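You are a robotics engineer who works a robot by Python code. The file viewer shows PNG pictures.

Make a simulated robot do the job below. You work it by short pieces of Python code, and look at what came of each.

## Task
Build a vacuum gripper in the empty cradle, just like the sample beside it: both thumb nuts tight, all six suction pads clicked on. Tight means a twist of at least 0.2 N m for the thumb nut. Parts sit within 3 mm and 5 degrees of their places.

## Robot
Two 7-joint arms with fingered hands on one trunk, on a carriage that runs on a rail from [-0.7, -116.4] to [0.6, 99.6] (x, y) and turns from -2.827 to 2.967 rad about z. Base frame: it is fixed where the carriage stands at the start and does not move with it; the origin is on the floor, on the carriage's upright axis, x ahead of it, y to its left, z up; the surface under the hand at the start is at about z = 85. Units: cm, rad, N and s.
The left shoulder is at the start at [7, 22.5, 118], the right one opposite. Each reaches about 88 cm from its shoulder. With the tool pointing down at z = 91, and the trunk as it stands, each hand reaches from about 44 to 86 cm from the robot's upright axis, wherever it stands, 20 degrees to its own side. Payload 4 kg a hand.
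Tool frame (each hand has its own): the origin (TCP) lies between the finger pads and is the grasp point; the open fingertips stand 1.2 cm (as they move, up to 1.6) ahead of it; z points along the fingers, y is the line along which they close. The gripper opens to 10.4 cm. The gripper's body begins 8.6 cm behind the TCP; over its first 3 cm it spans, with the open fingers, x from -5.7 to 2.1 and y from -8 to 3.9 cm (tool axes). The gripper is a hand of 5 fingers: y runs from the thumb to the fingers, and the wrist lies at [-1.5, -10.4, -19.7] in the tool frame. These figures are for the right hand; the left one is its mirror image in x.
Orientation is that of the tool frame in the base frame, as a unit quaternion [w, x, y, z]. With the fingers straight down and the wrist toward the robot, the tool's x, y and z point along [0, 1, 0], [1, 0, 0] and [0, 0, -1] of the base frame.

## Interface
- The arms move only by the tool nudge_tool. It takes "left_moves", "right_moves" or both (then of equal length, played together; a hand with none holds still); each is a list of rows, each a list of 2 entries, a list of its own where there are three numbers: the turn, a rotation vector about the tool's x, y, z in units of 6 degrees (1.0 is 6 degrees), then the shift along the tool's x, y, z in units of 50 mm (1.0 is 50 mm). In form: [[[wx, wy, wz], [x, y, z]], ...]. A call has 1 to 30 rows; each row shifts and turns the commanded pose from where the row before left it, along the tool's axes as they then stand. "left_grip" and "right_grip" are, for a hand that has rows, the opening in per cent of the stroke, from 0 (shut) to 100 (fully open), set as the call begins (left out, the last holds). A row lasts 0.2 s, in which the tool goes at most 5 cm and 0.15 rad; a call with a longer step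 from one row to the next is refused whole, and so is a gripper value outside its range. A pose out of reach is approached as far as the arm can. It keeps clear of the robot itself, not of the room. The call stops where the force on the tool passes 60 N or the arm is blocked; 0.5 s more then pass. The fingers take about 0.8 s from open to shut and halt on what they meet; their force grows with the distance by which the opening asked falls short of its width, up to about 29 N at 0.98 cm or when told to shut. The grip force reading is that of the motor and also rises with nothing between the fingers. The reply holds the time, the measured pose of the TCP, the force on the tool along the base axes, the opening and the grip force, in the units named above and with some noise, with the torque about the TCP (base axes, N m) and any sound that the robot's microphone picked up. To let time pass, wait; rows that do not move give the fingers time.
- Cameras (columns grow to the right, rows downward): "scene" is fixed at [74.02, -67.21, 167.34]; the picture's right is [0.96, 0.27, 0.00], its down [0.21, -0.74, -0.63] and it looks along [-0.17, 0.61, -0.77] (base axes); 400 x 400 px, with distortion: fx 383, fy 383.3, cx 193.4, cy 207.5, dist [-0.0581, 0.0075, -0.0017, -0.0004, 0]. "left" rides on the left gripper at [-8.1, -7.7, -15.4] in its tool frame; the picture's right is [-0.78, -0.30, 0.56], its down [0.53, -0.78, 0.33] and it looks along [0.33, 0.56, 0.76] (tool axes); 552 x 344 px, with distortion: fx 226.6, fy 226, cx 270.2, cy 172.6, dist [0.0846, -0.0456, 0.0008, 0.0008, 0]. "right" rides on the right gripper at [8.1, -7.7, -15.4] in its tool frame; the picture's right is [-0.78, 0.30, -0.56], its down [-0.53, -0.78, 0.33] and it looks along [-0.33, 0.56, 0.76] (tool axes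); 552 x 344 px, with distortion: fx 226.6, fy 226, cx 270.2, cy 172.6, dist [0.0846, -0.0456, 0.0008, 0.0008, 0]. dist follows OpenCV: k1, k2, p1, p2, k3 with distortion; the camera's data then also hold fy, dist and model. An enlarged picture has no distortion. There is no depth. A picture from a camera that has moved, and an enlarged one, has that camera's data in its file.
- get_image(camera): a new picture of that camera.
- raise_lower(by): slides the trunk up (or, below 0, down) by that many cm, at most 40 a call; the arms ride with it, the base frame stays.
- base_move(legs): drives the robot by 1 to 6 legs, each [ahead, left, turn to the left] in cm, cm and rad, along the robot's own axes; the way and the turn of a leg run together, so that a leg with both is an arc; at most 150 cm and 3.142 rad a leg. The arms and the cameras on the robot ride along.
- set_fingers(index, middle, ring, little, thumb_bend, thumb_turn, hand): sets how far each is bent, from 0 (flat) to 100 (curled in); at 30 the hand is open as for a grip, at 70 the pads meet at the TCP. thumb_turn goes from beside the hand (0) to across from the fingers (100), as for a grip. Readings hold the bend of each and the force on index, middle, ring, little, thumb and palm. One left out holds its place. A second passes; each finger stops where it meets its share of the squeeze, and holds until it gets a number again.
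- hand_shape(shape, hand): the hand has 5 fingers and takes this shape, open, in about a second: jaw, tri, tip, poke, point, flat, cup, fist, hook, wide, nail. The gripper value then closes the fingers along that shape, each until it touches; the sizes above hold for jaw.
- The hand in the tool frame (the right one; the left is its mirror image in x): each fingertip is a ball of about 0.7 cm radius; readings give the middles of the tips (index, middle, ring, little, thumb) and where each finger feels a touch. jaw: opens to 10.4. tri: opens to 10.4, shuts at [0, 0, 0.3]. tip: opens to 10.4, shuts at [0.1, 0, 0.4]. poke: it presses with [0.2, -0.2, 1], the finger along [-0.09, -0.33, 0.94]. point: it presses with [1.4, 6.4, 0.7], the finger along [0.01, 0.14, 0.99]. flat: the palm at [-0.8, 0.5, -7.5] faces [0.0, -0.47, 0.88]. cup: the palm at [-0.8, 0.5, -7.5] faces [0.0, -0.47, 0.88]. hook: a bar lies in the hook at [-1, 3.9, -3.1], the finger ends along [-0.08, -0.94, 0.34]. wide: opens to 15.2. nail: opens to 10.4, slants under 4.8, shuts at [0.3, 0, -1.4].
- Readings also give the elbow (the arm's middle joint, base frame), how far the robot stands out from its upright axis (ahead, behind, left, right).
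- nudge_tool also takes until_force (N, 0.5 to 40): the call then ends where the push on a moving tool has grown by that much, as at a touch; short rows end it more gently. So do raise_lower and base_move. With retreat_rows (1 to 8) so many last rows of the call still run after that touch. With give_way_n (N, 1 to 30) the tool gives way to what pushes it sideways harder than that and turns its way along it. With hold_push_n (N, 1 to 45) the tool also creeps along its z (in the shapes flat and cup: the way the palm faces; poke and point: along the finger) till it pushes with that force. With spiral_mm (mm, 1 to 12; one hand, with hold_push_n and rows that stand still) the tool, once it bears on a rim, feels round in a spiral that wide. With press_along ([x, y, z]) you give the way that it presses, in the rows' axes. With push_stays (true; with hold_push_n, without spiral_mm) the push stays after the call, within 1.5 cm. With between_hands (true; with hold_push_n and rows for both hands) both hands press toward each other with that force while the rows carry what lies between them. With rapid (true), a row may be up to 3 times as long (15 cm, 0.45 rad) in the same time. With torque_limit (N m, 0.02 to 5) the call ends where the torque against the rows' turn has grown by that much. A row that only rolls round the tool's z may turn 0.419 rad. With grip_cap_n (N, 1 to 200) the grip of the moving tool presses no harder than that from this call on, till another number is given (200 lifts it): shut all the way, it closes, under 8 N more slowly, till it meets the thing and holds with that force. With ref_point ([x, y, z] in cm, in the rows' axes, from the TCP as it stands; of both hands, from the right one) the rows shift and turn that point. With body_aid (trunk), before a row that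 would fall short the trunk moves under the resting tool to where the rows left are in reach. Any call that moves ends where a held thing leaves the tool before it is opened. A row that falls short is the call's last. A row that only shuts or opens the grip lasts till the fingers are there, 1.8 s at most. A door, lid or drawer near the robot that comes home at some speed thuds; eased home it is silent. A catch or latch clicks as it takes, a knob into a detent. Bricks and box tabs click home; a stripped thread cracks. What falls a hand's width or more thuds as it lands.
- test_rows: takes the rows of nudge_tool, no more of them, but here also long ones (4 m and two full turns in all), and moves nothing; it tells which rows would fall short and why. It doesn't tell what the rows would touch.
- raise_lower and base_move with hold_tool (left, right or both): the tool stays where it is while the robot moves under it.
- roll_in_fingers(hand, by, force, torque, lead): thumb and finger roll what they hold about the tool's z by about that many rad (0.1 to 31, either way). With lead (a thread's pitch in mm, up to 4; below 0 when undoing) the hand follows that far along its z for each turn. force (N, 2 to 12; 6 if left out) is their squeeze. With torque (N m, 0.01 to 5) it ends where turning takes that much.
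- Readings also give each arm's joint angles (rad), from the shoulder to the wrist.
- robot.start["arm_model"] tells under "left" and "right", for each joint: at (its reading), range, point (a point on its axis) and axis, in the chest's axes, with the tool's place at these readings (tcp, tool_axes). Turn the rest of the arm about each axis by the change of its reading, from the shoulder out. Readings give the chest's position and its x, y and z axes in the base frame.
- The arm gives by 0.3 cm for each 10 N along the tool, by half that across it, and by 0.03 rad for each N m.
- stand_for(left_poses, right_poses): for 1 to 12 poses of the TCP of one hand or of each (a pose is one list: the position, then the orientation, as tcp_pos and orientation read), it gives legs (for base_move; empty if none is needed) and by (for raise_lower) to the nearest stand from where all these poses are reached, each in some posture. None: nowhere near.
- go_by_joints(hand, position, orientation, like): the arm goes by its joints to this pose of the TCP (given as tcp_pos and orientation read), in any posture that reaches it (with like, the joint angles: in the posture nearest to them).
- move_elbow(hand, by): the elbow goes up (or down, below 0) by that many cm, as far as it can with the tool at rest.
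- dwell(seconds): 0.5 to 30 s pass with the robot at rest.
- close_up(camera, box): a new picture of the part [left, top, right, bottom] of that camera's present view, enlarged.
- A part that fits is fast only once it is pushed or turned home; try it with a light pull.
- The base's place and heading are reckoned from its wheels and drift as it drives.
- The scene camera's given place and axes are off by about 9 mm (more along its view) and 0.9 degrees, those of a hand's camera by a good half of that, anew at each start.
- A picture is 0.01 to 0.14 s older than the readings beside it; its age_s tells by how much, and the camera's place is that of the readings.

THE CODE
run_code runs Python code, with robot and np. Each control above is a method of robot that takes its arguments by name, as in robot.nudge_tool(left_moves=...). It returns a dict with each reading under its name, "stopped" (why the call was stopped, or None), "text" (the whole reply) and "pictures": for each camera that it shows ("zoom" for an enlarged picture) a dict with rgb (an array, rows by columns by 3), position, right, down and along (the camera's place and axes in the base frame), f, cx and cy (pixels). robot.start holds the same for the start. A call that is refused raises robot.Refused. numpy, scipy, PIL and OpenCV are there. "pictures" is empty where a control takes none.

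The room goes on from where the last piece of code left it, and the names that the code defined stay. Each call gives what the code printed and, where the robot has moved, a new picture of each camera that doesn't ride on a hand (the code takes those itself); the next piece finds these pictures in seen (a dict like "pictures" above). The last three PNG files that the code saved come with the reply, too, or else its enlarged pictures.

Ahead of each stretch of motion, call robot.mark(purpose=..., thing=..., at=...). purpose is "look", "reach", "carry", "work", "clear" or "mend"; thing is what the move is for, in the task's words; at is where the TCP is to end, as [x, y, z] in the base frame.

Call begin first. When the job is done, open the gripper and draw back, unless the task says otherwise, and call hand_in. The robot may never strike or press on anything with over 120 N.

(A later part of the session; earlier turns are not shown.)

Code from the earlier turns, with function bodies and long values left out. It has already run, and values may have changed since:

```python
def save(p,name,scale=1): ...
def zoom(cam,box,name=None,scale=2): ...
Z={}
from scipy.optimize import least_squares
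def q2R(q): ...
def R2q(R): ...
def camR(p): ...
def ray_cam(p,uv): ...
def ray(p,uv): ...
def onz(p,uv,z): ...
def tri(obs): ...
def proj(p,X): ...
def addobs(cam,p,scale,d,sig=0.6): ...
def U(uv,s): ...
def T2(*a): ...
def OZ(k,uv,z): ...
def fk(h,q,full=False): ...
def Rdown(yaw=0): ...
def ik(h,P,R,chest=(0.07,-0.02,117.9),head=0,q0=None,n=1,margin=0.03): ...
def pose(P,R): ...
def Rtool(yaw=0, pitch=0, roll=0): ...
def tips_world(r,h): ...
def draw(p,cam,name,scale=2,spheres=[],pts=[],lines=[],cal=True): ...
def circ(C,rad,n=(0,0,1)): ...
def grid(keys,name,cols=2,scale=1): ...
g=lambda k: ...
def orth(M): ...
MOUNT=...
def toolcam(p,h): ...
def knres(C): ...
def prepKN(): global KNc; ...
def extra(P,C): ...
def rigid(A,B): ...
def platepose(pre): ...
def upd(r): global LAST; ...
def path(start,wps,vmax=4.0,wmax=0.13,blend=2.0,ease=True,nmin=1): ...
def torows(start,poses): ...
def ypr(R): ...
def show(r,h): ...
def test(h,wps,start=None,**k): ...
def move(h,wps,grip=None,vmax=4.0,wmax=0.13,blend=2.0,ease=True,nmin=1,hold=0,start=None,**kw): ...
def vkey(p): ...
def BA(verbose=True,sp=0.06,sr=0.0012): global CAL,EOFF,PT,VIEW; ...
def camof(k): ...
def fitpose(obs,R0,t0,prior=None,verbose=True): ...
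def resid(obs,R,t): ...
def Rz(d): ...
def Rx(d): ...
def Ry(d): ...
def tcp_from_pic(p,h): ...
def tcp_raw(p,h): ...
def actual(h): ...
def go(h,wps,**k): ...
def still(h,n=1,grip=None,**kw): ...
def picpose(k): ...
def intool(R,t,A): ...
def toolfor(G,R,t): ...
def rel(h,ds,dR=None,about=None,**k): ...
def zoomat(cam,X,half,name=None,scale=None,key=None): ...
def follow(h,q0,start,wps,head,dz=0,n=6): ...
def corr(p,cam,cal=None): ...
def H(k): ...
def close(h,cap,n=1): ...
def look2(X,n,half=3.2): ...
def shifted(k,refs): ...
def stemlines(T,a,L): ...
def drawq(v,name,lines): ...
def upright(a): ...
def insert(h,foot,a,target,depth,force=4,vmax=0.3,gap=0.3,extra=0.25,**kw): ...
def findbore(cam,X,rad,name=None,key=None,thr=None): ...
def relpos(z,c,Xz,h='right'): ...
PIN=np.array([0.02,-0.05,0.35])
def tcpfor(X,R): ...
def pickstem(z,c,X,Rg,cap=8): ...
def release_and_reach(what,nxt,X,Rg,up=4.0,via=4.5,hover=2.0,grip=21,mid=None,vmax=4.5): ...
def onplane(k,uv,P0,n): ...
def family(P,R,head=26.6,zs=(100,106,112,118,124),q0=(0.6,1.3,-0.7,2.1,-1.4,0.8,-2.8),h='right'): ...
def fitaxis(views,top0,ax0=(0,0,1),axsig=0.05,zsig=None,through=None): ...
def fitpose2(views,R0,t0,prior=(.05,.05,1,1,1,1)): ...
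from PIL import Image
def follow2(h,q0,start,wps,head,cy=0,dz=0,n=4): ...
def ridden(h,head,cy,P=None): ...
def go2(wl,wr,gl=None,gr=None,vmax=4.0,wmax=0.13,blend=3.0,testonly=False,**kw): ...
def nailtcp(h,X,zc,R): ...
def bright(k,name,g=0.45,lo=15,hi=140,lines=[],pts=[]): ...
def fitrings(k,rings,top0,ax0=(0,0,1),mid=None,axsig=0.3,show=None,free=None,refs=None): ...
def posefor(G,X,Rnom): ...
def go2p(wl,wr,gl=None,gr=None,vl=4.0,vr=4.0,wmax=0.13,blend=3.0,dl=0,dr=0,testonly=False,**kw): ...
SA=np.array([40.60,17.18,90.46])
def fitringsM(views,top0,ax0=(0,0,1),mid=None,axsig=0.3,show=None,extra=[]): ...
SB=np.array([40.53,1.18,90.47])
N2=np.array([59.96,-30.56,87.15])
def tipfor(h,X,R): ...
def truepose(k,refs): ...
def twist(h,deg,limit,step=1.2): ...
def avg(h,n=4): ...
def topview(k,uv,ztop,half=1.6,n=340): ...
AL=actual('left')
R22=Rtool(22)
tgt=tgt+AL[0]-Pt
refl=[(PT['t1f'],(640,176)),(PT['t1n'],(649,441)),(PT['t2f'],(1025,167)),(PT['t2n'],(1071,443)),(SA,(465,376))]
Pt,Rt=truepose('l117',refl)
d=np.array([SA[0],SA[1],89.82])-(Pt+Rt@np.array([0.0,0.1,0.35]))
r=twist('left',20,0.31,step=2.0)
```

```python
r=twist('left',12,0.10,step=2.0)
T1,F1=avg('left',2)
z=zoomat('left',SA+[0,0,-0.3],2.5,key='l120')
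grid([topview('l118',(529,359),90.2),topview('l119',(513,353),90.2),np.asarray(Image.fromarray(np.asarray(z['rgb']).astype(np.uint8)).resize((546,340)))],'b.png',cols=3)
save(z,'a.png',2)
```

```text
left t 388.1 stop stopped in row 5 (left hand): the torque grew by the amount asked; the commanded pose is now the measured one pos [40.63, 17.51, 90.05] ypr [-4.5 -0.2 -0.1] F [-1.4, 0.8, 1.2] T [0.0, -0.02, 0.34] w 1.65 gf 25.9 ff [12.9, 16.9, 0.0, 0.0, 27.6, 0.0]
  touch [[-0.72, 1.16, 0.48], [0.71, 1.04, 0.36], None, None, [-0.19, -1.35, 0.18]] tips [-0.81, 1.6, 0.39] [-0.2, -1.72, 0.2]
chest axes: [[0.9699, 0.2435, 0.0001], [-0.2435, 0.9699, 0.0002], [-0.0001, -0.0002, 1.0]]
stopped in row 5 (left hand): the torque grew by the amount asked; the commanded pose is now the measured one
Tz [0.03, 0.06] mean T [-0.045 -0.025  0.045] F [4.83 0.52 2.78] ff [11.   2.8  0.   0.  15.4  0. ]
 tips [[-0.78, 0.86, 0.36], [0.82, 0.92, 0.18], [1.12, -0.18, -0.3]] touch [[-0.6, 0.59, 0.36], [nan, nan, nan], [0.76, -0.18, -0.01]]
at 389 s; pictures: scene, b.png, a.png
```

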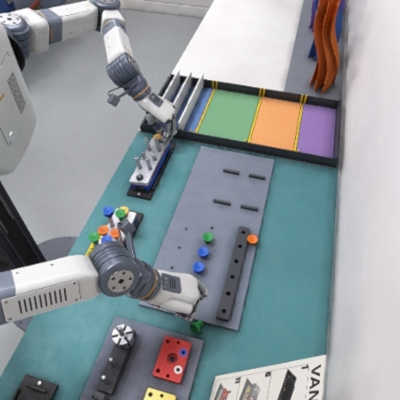

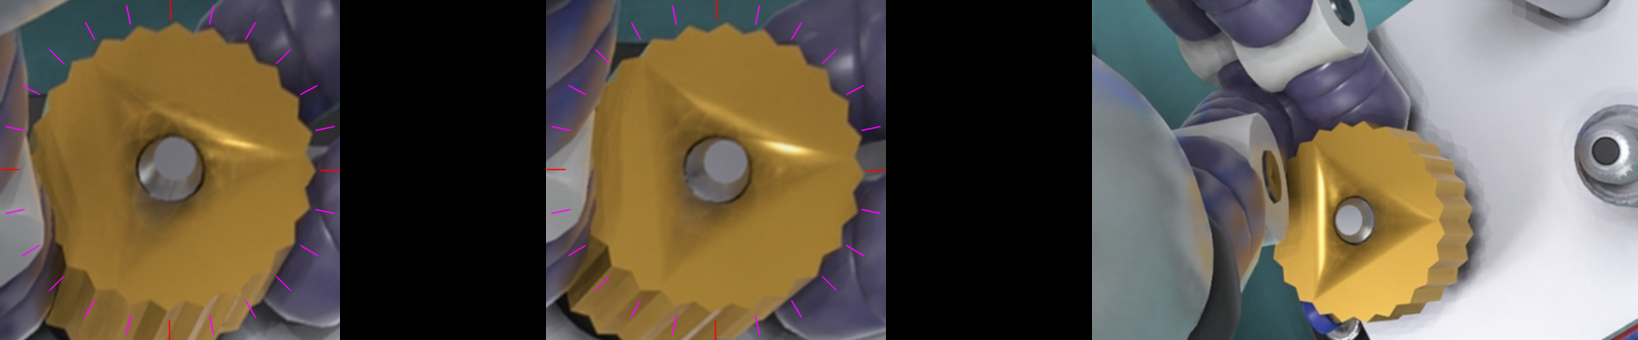

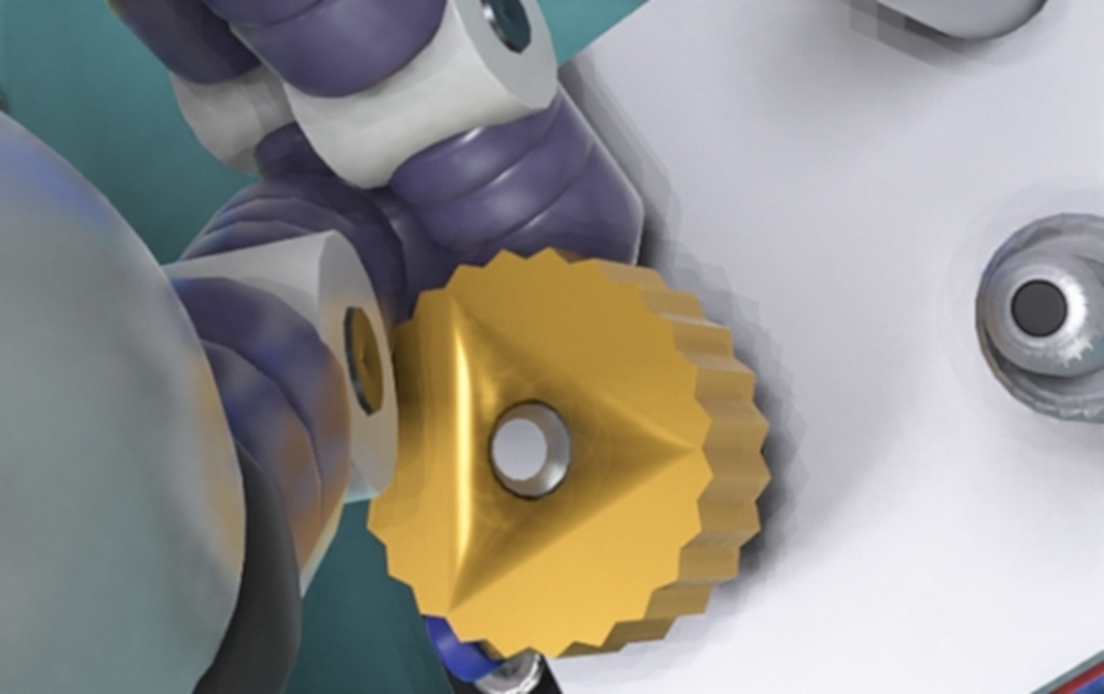

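```python
z=zoomat('scene',np.array([40.6,9,89]),11,'a.png',key='s60')
p=robot.get_image(camera='left')['pictures']['left']; Z['l121']=p
draw(p,'left','b.png',2,pts=[PT[k] for k in ['aAt','aBt','t1n','t1f','t2n','t2f','t3n','t3f']])
print(LAST['text'])
```

```text
time_s: 389.4
left_tcp_pos: [41.03, 17.35, 90.49]
left_orientation: [0.006, 0.737, 0.675, 0.003]
left_wrist_force: [10.6, 1.1, 6.4]
left_mean force: [10.09, 0.56, 5.5]
left_ft_torque: [-0.02, 0.01, 0.06]
left_width: 0.21
left_gripper_force: 25.8
left_shape: tri
left_bend: [71.0, 70.0, 100.0, 100.0, 71.0, 100.0]
left_finger forces: [9.9, 0.0, 0.0, 0.0, 19.9, 0.0]
left_fingertips: [[-0.74, 0.25, 0.29], [0.6, 0.73, 0.23], [2.47, -0.41, -6.49], [3.6, -0.62, -7.04], [0.94, 0.63, -0.48]]
left_touch: [[-0.54, 0.04, 0.3], -, -, -, [0.63, 0.36, 0.08]]
left_joint angles: [1.271, 0.997, -1.522, 2.3, 0.735, -1.182, 1.105]
left_elbow: [13.29, 46.97, 111.89]
right_tcp_pos: [61.9, -33.23, 92.22]
right_orientation: [-0.003, 0.56, 0.828, 0.0]
right_wrist_force: [0.6, -0.8, -0.3]
right_mean force: [-0.01, 0.14, 0.01]
right_ft_torque: [0.01, -0.02, -0.03]
right_width: 2.7
right_gripper_force: 0.1
right_shape: nail
right_bend: [71.0, 93.0, 95.0, 96.0, 50.0, 100.0]
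right_finger forces: [0.1, 0.0, 0.0, 0.0, 0.0, 0.0]
right_fingertips: [[0.22, 2.12, -1.4], [-0.9, -0.39, -4.66], [-2.48, -0.68, -5.59], [-3.69, -0.78, -6.24], [0.27, -2.18, -1.47]]
right_joint angles: [1.93, 1.36, -2.162, 1.874, -1.883, 0.733, -2.615]
right_elbow: [28.52, -57.83, 119.73]
trunk travel left (down, up): [-67.4, 26.6]
robot x, y, heading: [-0.13, -7.97, 0.244]
stands out: [60.2, 44.7, 128.6, 129.5]
chest position: [0.02, -8.05, 117.8]
chest axes: [[0.9699, 0.2435, -0.0011], [-0.2435, 0.9699, 0.0007], [0.0012, -0.0004, 1.0]]
at 389 s; pictures: a.png, b.png
```

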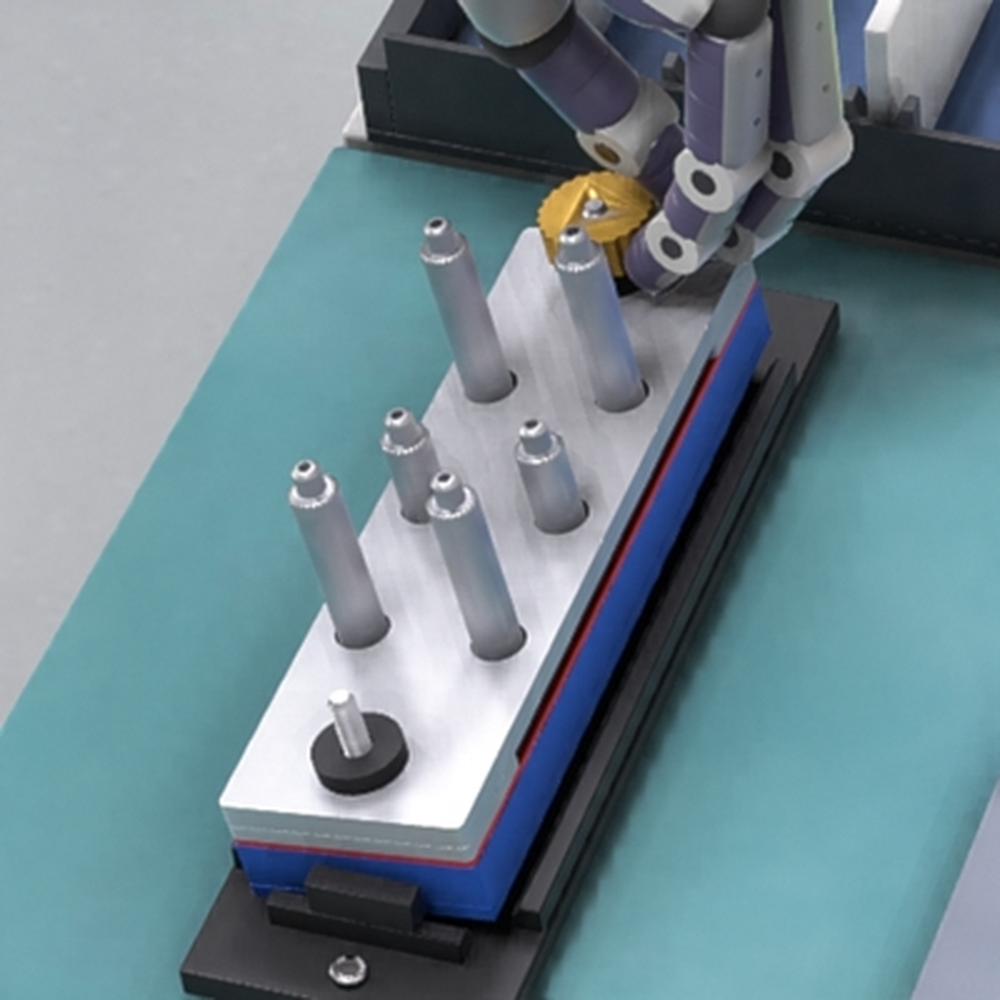

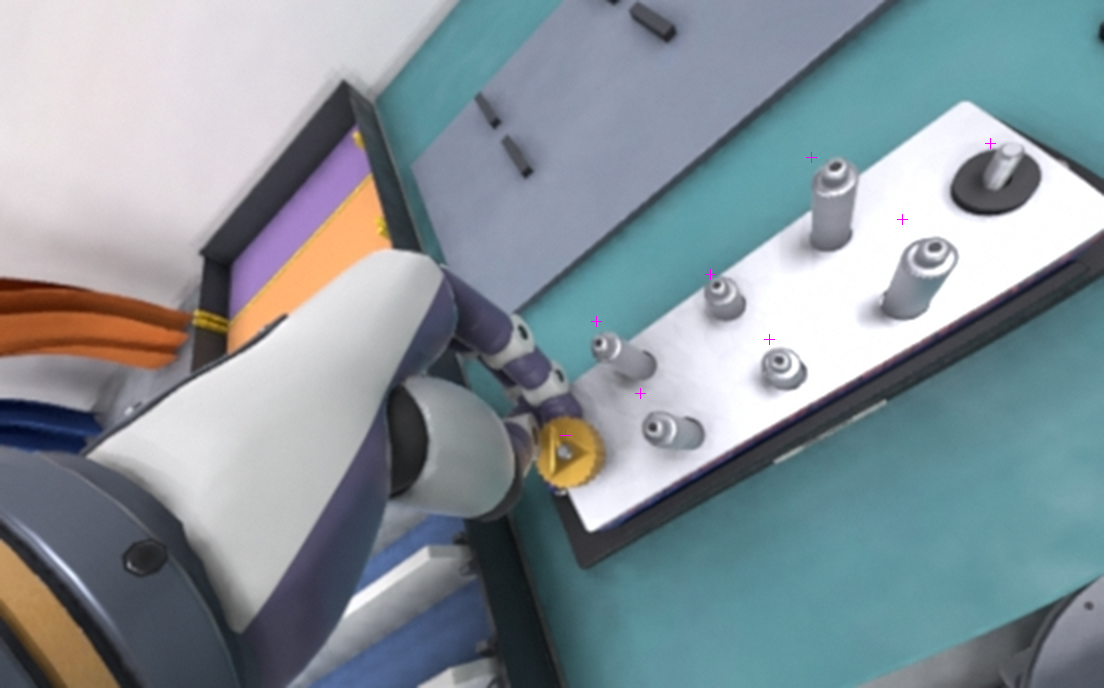

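```python
robot.mark(purpose="mend",thing="vacuum gripper in its cradle",at=[42.7,17.4,90.4])
r=rel('left',[[2.1,0,0.3]],vmax=0.2,ease=False,grip_cap_n=6)
print(r.get('left_touch'),r['left_fingertips'],[l for l in r['text'].split('\n') if 'sound' in l or 'heard' in l])
z=zoomat('scene',np.array([40.6,9,89]),11,'a.png',key='s61')
p=robot.get_image(camera='left')['pictures']['left']; Z['l122']=p
draw(p,'left','b.png',2,pts=[PT[k] for k in ['aAt','aBt','t1n','t1f','t2n','t2f','t3n','t3f']])
```

```text
left t 392.4 stop stopped in row 11 (left hand): the held thing left the tool; the commanded pose is now the measured one pos [42.61, 17.34, 90.18] ypr [-5.1 -0.3 -0.2] F [-0.5, 0.1, -0.7] T [-0.05, 0.0, 0.03] w 0.0 gf 4.0 ff [0.0, 0.0, 0.0, 0.1, 0.0, 0.0]
   rows 11 err [-0.54 -0.04 -0.7 ] [-0.05  0.47 -0.13]
None [[-0.83, 0.08, 0.26], [1.01, -0.02, 0.17], [2.48, -0.49, -6.22], [3.72, -0.77, -6.86], [-0.02, 0.45, -0.11]] []
at 392 s; pictures: scene, a.png, b.png
```

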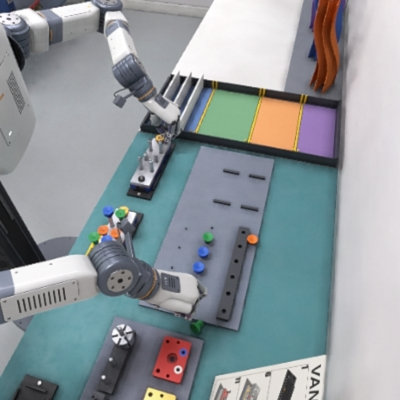

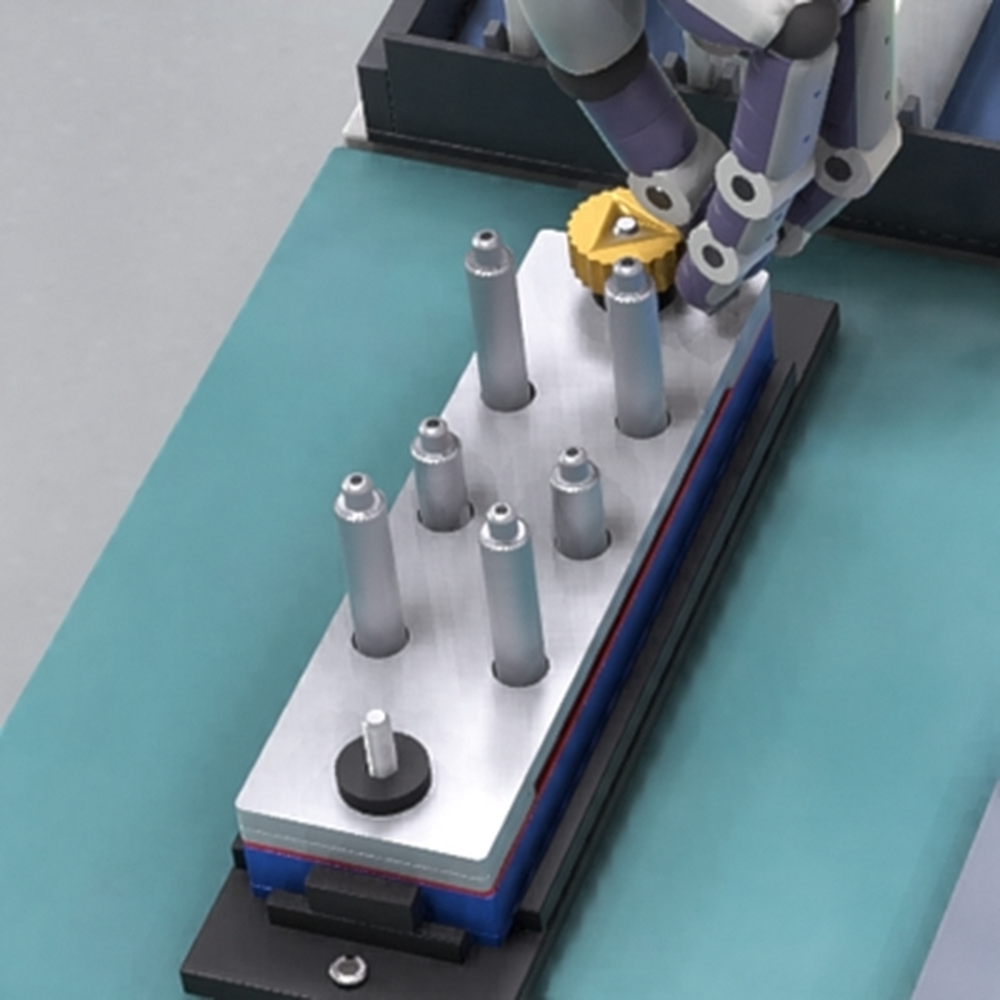

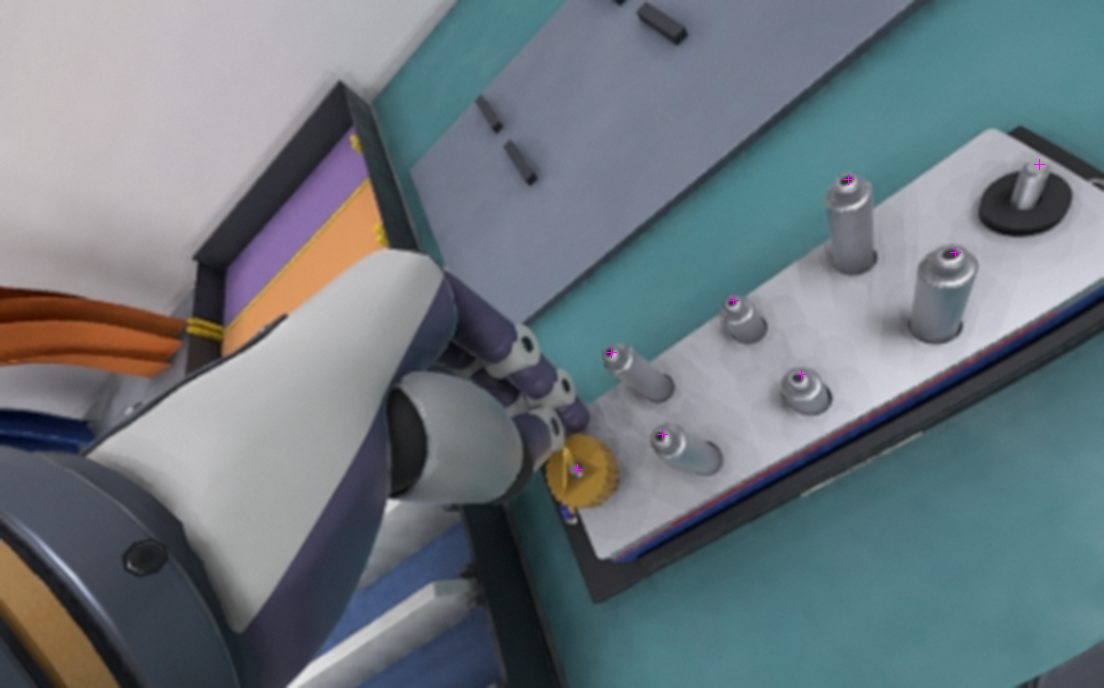

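```python
z=zoomat('left',SA+[0,0,-0.3],2.5,'a.png',key='l123'); z=zoomat('scene',SA+[0,0,-0.3],4,'c.png',key='s62')
```

```text
at 392 s; pictures: a.png, c.png
```

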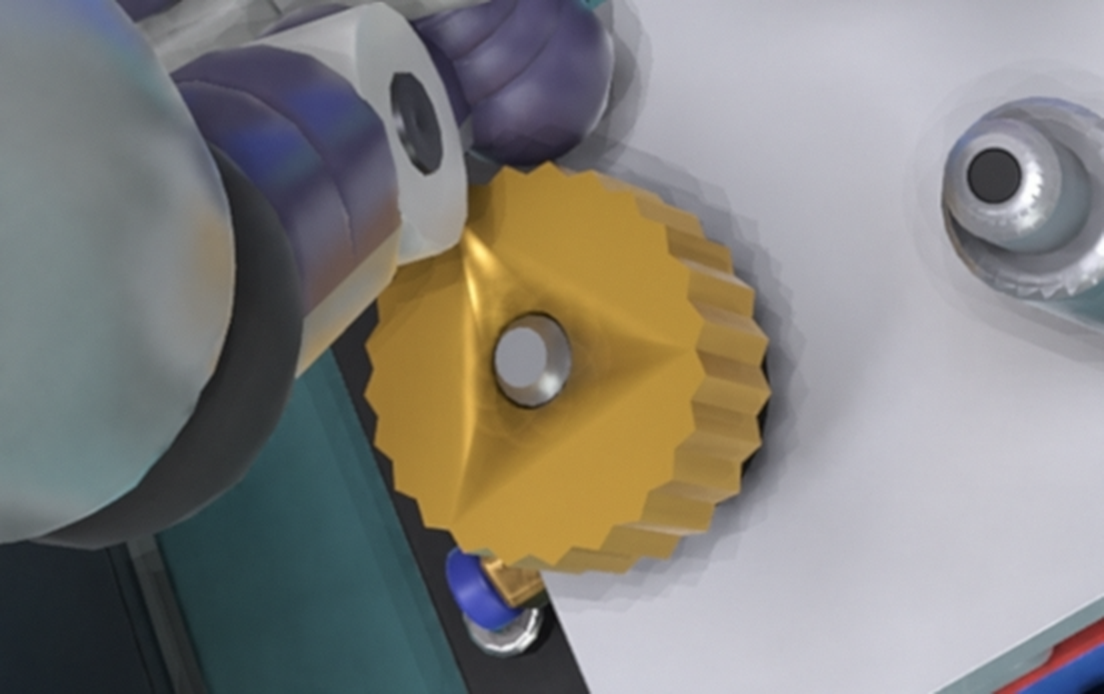

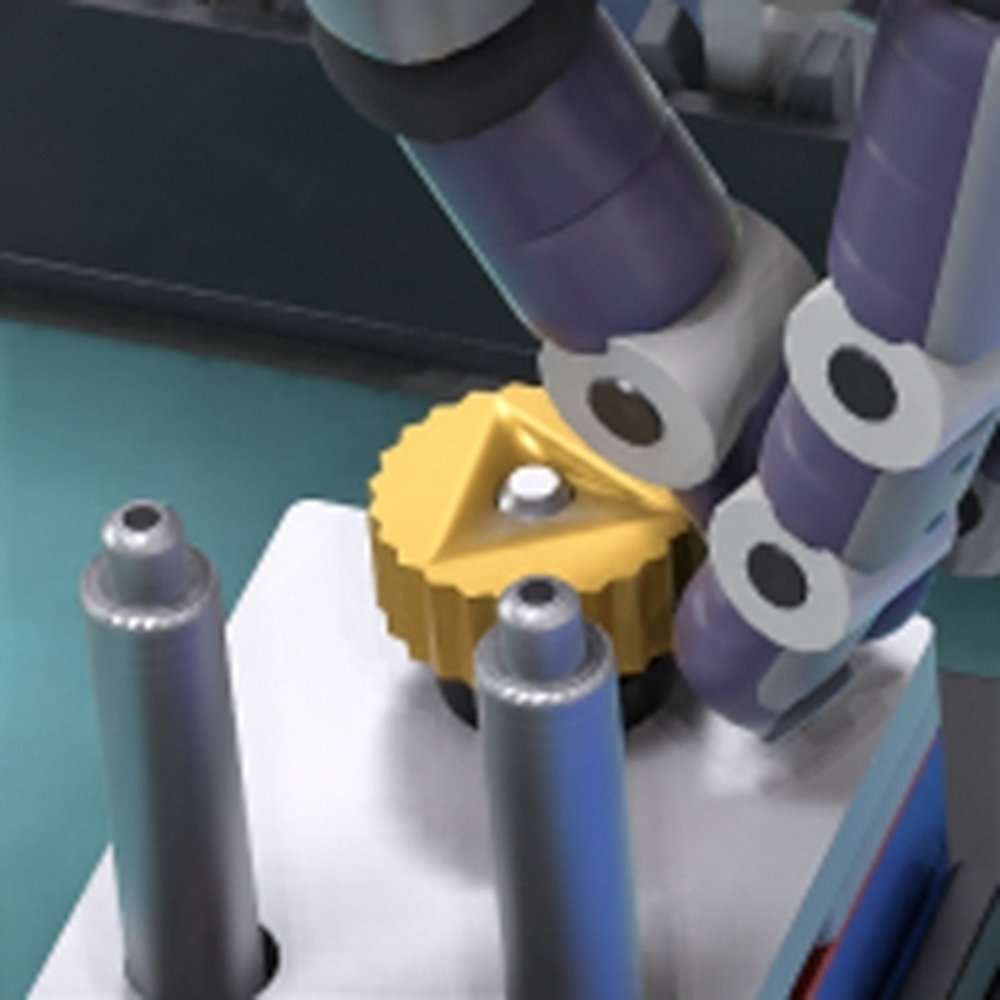

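```python
def phase(k,tips,ztop=90.2):
    P=np.array([OZ(k,uv,ztop)[:2] for uv in tips]); s=least_squares(lambda c:np.linalg.norm(P-c[:2],axis=1)-c[2],np.r_[P.mean(0),1.3]); c=s.x
    az=np.degrees(np.arctan2(*(P-c[:2]).T[::-1])); ph=np.degrees(np.angle(np.exp(1j*np.radians(az*24)).mean()))/24
    print(k,'centre',c.round(2),'phase %.1f'%ph,(((az-ph+7.5)%15)-7.5).round(1))
phase('l112',[(532,168),(571,169),(373,369),(379,318),(374,414),(386,459),(408,494),(396,273),(423,234),(455,204),(493,180),(689,333),(685,287),(684,382)])
phase('l113',[(535,179),(573,183),(494,187),(456,208),(422,238),(394,276),(374,321),(364,367),(364,412),(373,456),(392,494),(671,366),(669,317)])
phase('l118',[(534,175),(573,176),(495,186),(457,208),(424,241),(397,279),(380,323),(373,372),(375,420),(387,464),(408,500),(689,340),(685,293)])
phase('l119',[(547,166),(507,168),(468,182),(432,207),(400,242),(375,283),(360,330),(355,378),(360,425),(375,466),(400,501),(672,326),(671,375)])
phase('l123',[(548,162),(503,167),(366,345),(364,396),(375,447),(394,490),(423,527),(703,324),(703,378),(692,432),(688,272),(520,564)])
grid([topview('l112',(528,353),90.2),topview('l119',(513,353),90.2),topview('l123',(532,360),90.2)],'a.png',cols=3)
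```

```text
l112 centre [40.66 17.47  1.36] phase 1.4 [-0.4  0.1  0.8 -0.5  0.3  0.6 -0.  -0.5 -0.7 -0.3 -0.8  0.7 -0.4  1.3]
l113 centre [40.74 17.52  1.34] phase -2.8 [-1.4 -1.  -0.8 -0.3  0.2  0.8  1.5  1.5  1.1  1.   0.9 -1.8 -1.9]
l118 centre [40.58 17.45  1.36] phase -2.0 [-0.7 -0.1 -1.  -0.8 -0.3 -0.3 -0.4  0.2  0.7  0.8  0.1  1.3  0.5]
l119 centre [40.79 17.54  1.36] phase -3.1 [-0.2 -0.5 -0.8 -0.9 -0.3  0.   0.6  0.9  1.2  0.9  0.9 -1.1 -0.5]
l123 centre [40.69 17.39  1.36] phase -4.7 [-0.5  0.2  0.2  0.3  1.   0.3 -0.1 -1.1 -0.9 -0.8 -0.8  4.8]
at 392 s; pictures: a.png
```

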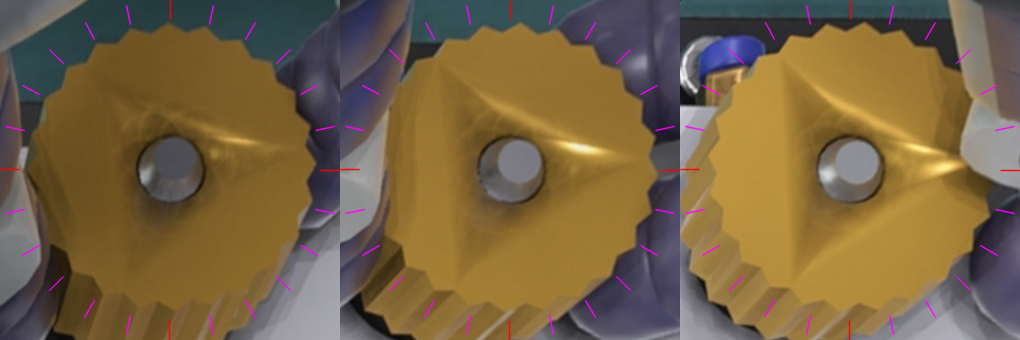

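```python
def camfor(h,P,R):
    p=dict(Z['l122' if h=='left' else 'r83']); Rc=R@MOUNT[h][1]; p['position']=np.array(P)+R@MOUNT[h][0]; p['right'],p['down'],p['along']=Rc.T; return p
AL=actual('left')
for P,R in [((38,36,98),Rtool(-65,10)),((37,34,97),Rtool(-60,15)),((39,33,96.5),Rtool(-55,20)),((40,33,97),Rtool(-65,20))]:
    p=camfor('left',P,R); d=p['position']-np.array([40.6,9.2,92])
    print(P,ypr(R).round(0),'cam',p['position'].round(0),'az %.0f el %.0f'%(np.degrees(np.arctan2(d[1],d[0])),np.degrees(np.arctan2(d[2],np.hypot(*d[:2])))),(proj(p,[PT['t1n'],PT['t1f'],PT['t3n'],PT['t3f'],SB])*2).round(0).tolist())
    print('   ',test('left',[(AL[0]+[0.3,0.3,4],AL[1]),(np.array(P,float),R)]).split('\n')[0])
```

```text
(38, 36, 98) [-65. -10.   0.] cam [ 26.  42. 112.] az 114 el 29 [[618.0, 155.0], [581.0, 173.0], [627.0, 86.0], [592.0, 107.0], [627.0, 93.0]]
    every row is in reach
(37, 34, 97) [-60. -15.  -0.] cam [ 24.  40. 110.] az 118 el 27 [[633.0, 178.0], [595.0, 194.0], [652.0, 106.0], [616.0, 126.0], [657.0, 113.0]]
    every row is in reach
(39, 33, 96.5) [-55. -20.   0.] cam [ 25.  39. 108.] az 118 el 26 [[690.0, 179.0], [646.0, 196.0], [718.0, 104.0], [677.0, 125.0], [723.0, 112.0]]
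    every row is in reach
(40, 33, 97) [-65. -20.   0.] cam [ 27.  41. 109.] az 113 el 26 [[659.0, 199.0], [619.0, 218.0], [672.0, 135.0], [635.0, 157.0], [673.0, 146.0]]
    every row is in reach
at 392 s; pictures: scene
```

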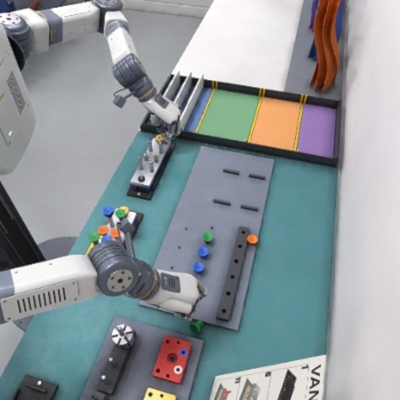

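```python
robot.mark(purpose="reach",thing="thumb nut",at=[float(v) for v in N2])
r=robot.hand_shape(shape='tip',hand='right'); upd(r)
RN2=Rtool(10)
wl=[(AL[0]+[0.3,0.3,4.5],AL[1]),(np.array([39,33,96.5]),Rtool(-55,20))]
wr=[(tipfor('right',N2+[0,0,3.2],RN2),RN2),(tipfor('right',N2+[0,0,2.0],RN2),RN2)]
r=go2p(wl,wr,gr=37,vl=3.5,vr=1.5)
z=zoomat('right',N2,3.5,'a.png',key='r124'); z=zoomat('left',np.array([40.6,9.2,91]),7,key='l124')
draw(z,'left','b.png',2,pts=[PT[k] for k in ['aAt','aBt','t1n','t1f','t2n','t2f','t3n','t3f']])
z=zoomat('scene',np.array([40.6,9,89]),11,'c.png',key='s63')
```

```text
left t 396.0 stop None pos [39.0, 33.08, 96.57] ypr [-54.8 -20.3   0.1] F [0.3, 0.7, -0.5] T [0.0, -0.01, -0.02] w 0.0 gf 5.7 ff [0.0, 0.1, 0.0, 0.1, 0.0, 0.1]
   rows 11 err [0.   0.08 0.07] touch None q [1.175, 1.442, -1.325, 1.812, 2.417, -0.885, -1.243] elbow [-1.22, 49.44, 116.2]
right t 396.0 stop None pos [59.99, -30.52, 89.63] ypr [10.3  0.1 -0.1] F [-0.3, 0.2, -0.5] T [0.01, -0.01, 0.0] w 3.88 gf 0.1 ff [0.0, 0.1, 0.0, 0.0, 0.0, 0.1]
   rows 11 err [-0.02  0.05  0.13] touch None q [1.84, 1.302, -2.155, 1.997, -2.229, 0.838, -2.08] elbow [30.08, -57.25, 119.47]
at 396 s; pictures: scene, a.png, b.png, c.png
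```

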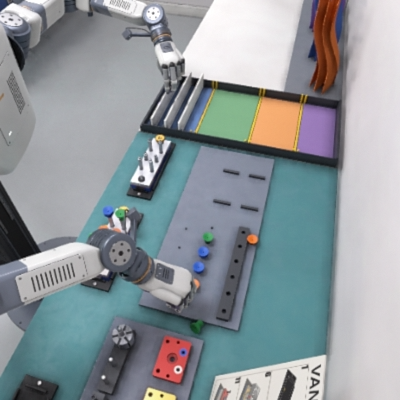

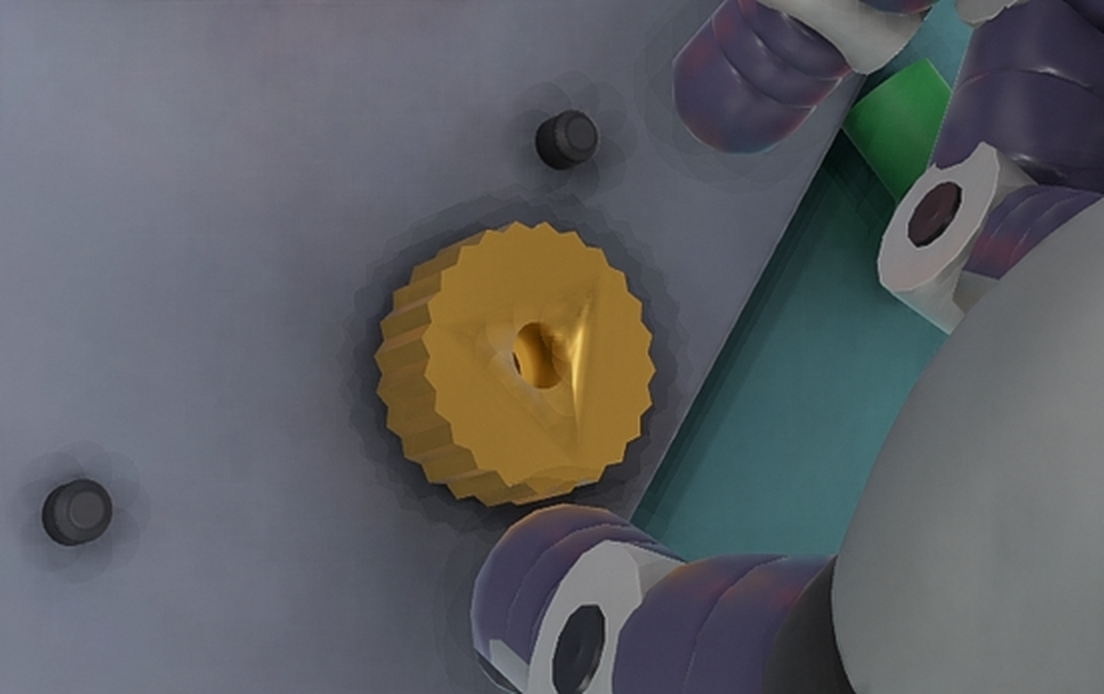

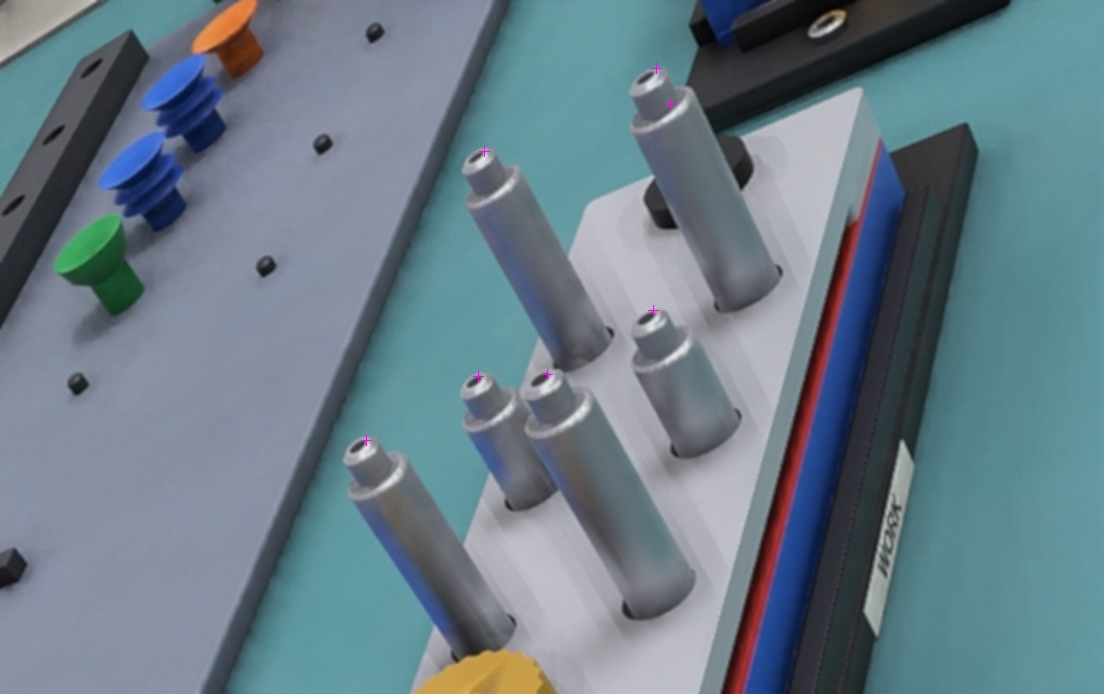

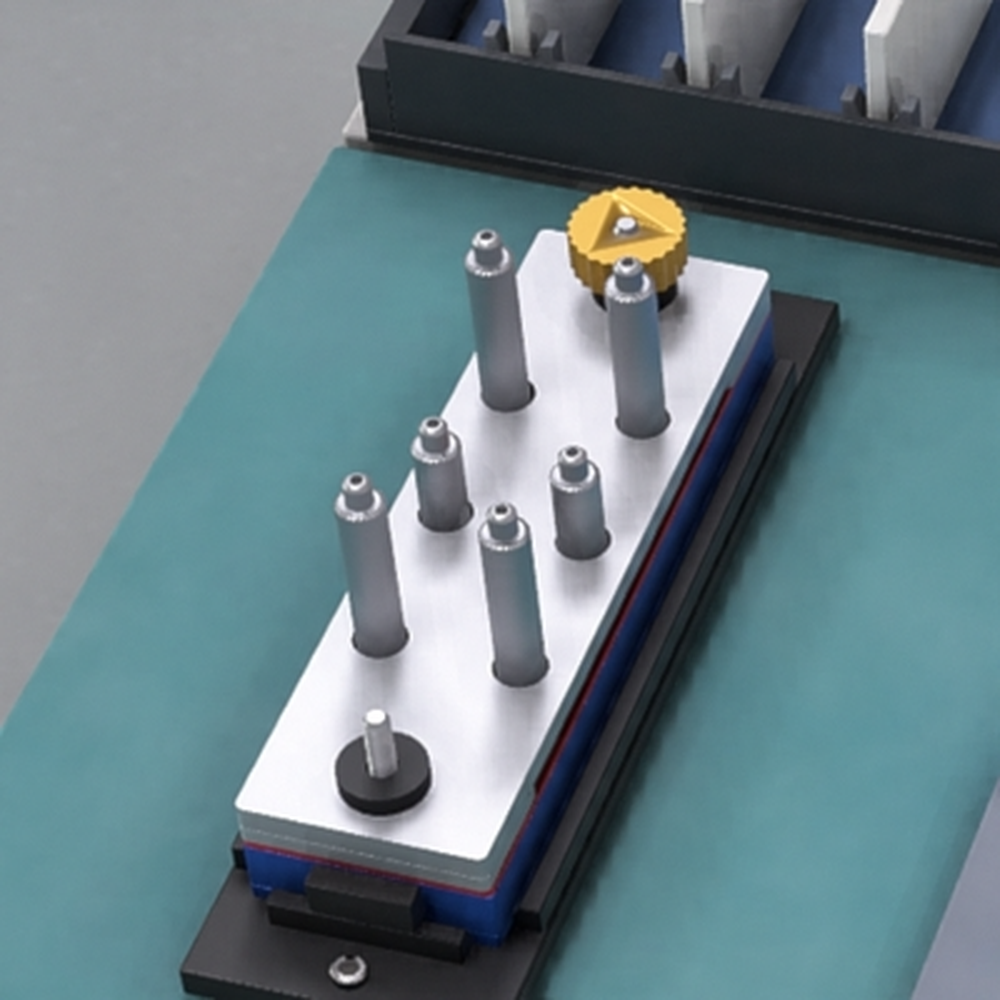

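```python
X=relpos(Z['r124'],U((540,355),2),87.15); peg=relpos(Z['r124'],U((576,134),2),86.08); print(X,N2,peg,np.degrees(np.arctan2(*(peg-X)[1::-1])),np.linalg.norm((peg-X)[:2]))
# stems after the tilt: change seen in the scene camera between s59 and s63
old={'t1n':(490,237),'t1f':(629,262),'t2n':(437,426),'t2f':(576,453),'t3n':(358,481),'t3f':(504,511),'aBt':(377,717)}
new={'t1n':(486,237),'t1f':(627,263),'t2n':(433,424),'t2f':(572,452),'t3n':(356,481),'t3f':(501,511),'aBt':(376,717)}
lf={'t1n':(539,381),'t1f':(360,446),'t2n':(648,318),'t2f':(476,381),'t3n':(648,78),'t3f':(477,157)}
ql,_=shifted('l124',[(PT[k],lf[k]) for k in lf]); qs,_=shifted('s63',[(PT[k],old[k]) for k in old])
for k in new:
    d=OZ('s63',new[k],PT[k][2])-OZ('s59',old[k],PT[k][2])
    print(k,PT[k],d.round(2),tri([(ql,U(lf[k],2)),(qs,U(new[k],2.5))]) if k in lf else '')
```

```text
[ 59.943 -30.449  87.111] [ 59.96 -30.56  87.15] [ 62.811 -29.895  86.041] 10.93343829051129 2.9212662633103
   l124 shift [-0.156  0.02   0.085]
   s63 shift [-0.01  -0.008  0.058]
t1n [39.004 13.184 93.076] [-0.08 -0.02  0.  ] (array([38.967, 13.176, 93.096]), [0.05, 0.05])
t1f [42.201 13.168 93.101] [-0.03 -0.04  0.  ] (array([42.182, 13.153, 93.106]), [0.03, 0.03])
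t2n [38.981  9.199 91.093] [-0.1   0.04  0.  ] (array([38.923,  9.243, 91.1  ]), [0.02, 0.02])
t2f [42.212  9.169 91.097] [-0.09  0.01  0.  ] (array([42.114,  9.186, 91.115]), [0.03, 0.03])
t3n [38.889  5.205 93.11 ] [-0.04 -0.01  0.  ] (array([38.894,  5.213, 93.089]), [0.02, 0.02])
t3f [42.127  5.208 93.092] [-0.06 -0.02  0.  ] (array([42.125,  5.151, 93.104]), [0.04, 0.04])
aBt [40.519  1.204 90.47 ] [-0.02 -0.01  0.  ]
at 396 s; pictures: none, as the robot has not moved
```

```python
for k,v in {'t1n':(38.95,13.17,93.09),'t1f':(42.18,13.15,93.1),'t2n':(38.91,9.24,91.1),'t2f':(42.12,9.18,91.1),'t3n':(38.87,5.2,93.1),'t3f':(42.1,5.17,93.1)}.items(): PT[k]=np.array(v)
SB=np.array([40.51,1.18,90.47])
RN2=Rtool(-20); Xg=np.array([X[0],X[1]-0.03,86.75])
r=go('right',[(tipfor('right',Xg+[0,0,1.2],RN2),RN2),(tipfor('right',Xg,RN2),RN2)],vmax=0.9,wmax=0.12,blend=0.4,until_force=3)
z=zoomat('right',Xg,3.0,key='r125'); P,R=picpose('r125')
draw(Z['r125'],'right','a.png',2,lines=[circ(P+R@PIN+[0,0,0.4],1.36)])
print(r.get('right_touch'))
```

```text
right t 398.1 stop None pos [60.1, -30.56, 87.07] ypr [-20.3   0.    0.2] F [0.9, -0.5, -0.2] T [0.0, 0.0, -0.01] w 3.89 gf 0.0 ff [0.0, 0.0, 0.1, 0.0, 0.0, 0.0]
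   rows 8 err [ 0.12 -0.04 -0.03] [ 0.16 -0.03 -0.27]
None
at 398 s; pictures: scene, a.png
```

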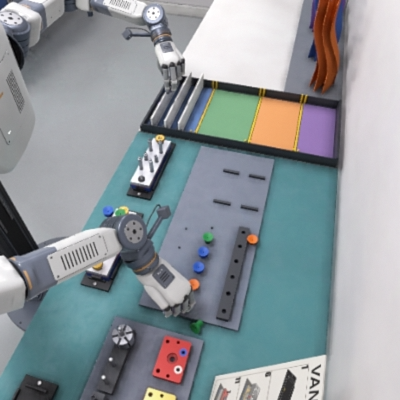

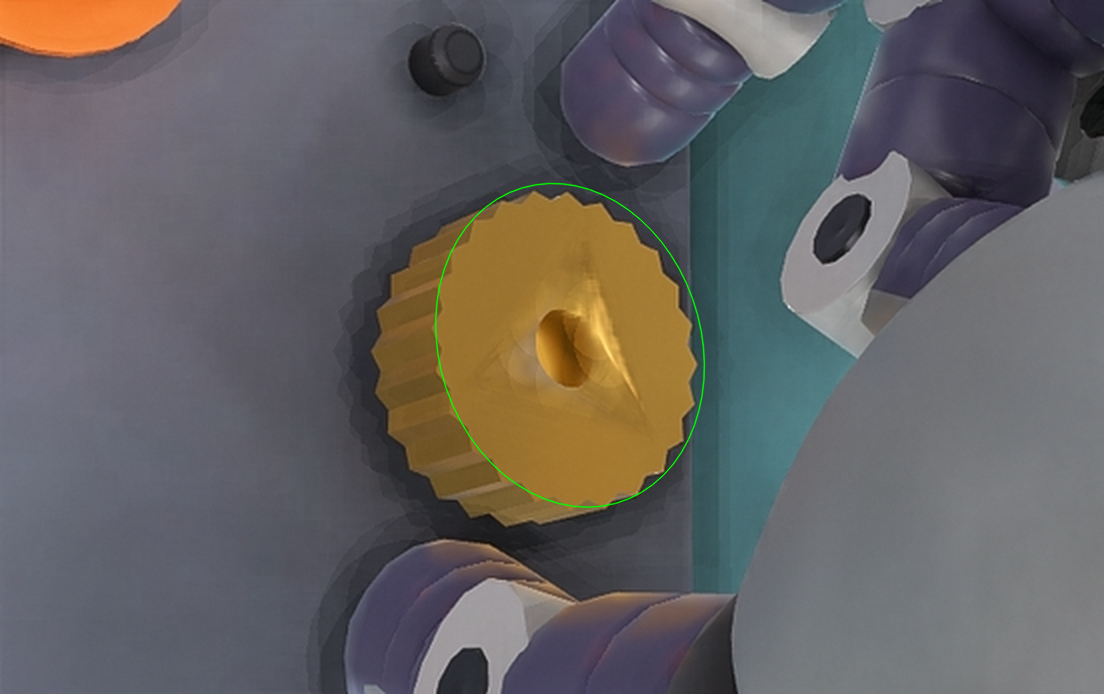

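```python
r=close('right',8)
tp=np.array(r['right_fingertips']); cy=0.5*(tp[0,1]+tp[4,1])+0.03; print(cy)
AR=actual('right')
GN=(np.array([0.03,cy,1.5]),AR[1].T@np.array([0,0,1.]))
Pb,Rb_=posefor(GN,SB+[0,0,0.6],Rtool(0)); print(Pb,ypr(Rb_))
w=[(AR[0]+[0,0,5],AR[1]),(np.array([53,-6,95.]),Rtool(-8)),(Pb+[5,-0.4,2.0],Rb_),(Pb+[0.3,0,1.2],Rb_),(Pb,Rb_)]
t=test('right',w+[(Pb-[0,0,2.5],Rb_),(Pb-[0,0,2.5],Rtool(15)),(Pb-[0,0,2.5],Rtool(-30))]); print(t)
if t.startswith('every') and 2.2<r['right_width']<2.8:
    robot.mark(purpose="carry",thing="thumb nut",at=[float(v) for v in Pb-[0,0,1.8]])
    r=go('right',w,vmax=3.8,blend=3)
    print(r.get('right_touch'),r['right_elbow'],r['right_joint angles'])
    z=zoomat('right',SB+[0,1.5,0.8],5.0,'a.png',key='r126'); z=zoomat('scene',SB+[0,0,0.5],6,'b.png',key='s64'); z=zoomat('left',SB+[0,0,1.3],3.5,'c.png',key='l126')
```

```text
right t 399.7 stop None pos [60.1, -30.58, 87.07] ypr [-20.2   0.2   0.4] F [0.1, -0.5, -0.2] T [-0.02, -0.04, 0.0] w 2.3 gf 8.1 ff [7.0, 0.0, 0.1, 0.0, 7.0, 0.0]
   tips [[0.1, 1.67, 0.35], [-0.74, -0.26, -5.37], [-2.51, -0.68, -6.07], [-3.56, -0.66, -6.72], [-0.07, -1.87, 0.23]] touch [[0.06, 1.34, 0.36], None, None, None, [-0.08, -1.42, 0.33]] mean [0.16, 0.15, 0.07]
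-0.07000000000000009
[40.581  1.141 92.57 ] [0.    0.048 0.343]
every row is in reach
right fingertips at the last pose, as now bent (base frame): [[42.0, 0.5, 89.7], [39.8, 0.8, 95.4], [38.6, -0.5, 96.2], [38.0, -1.5, 96.8], [38.8, 2.2, 89.8]]
right t 403.2 stop None pos [40.47, 1.2, 92.64] ypr [-0.2  0.2  0.2] F [-0.3, 0.7, -0.8] T [0.0, 0.0, 0.01] w 2.21 gf 8.0 ff [7.1, 0.0, 0.0, 0.0, 7.2, 0.0]
   rows 15 err [-0.11  0.06  0.07] [-0.1   0.2  -0.16]
[[0.08, 1.34, 0.46], None, None, None, [-0.02, -1.46, 0.22]] [45.92, -26.57, 122.88] [1.731, 0.248, -1.897, 2.201, -2.129, 1.641, -0.89]
at 403 s; pictures: scene, a.png, b.png, c.png
```

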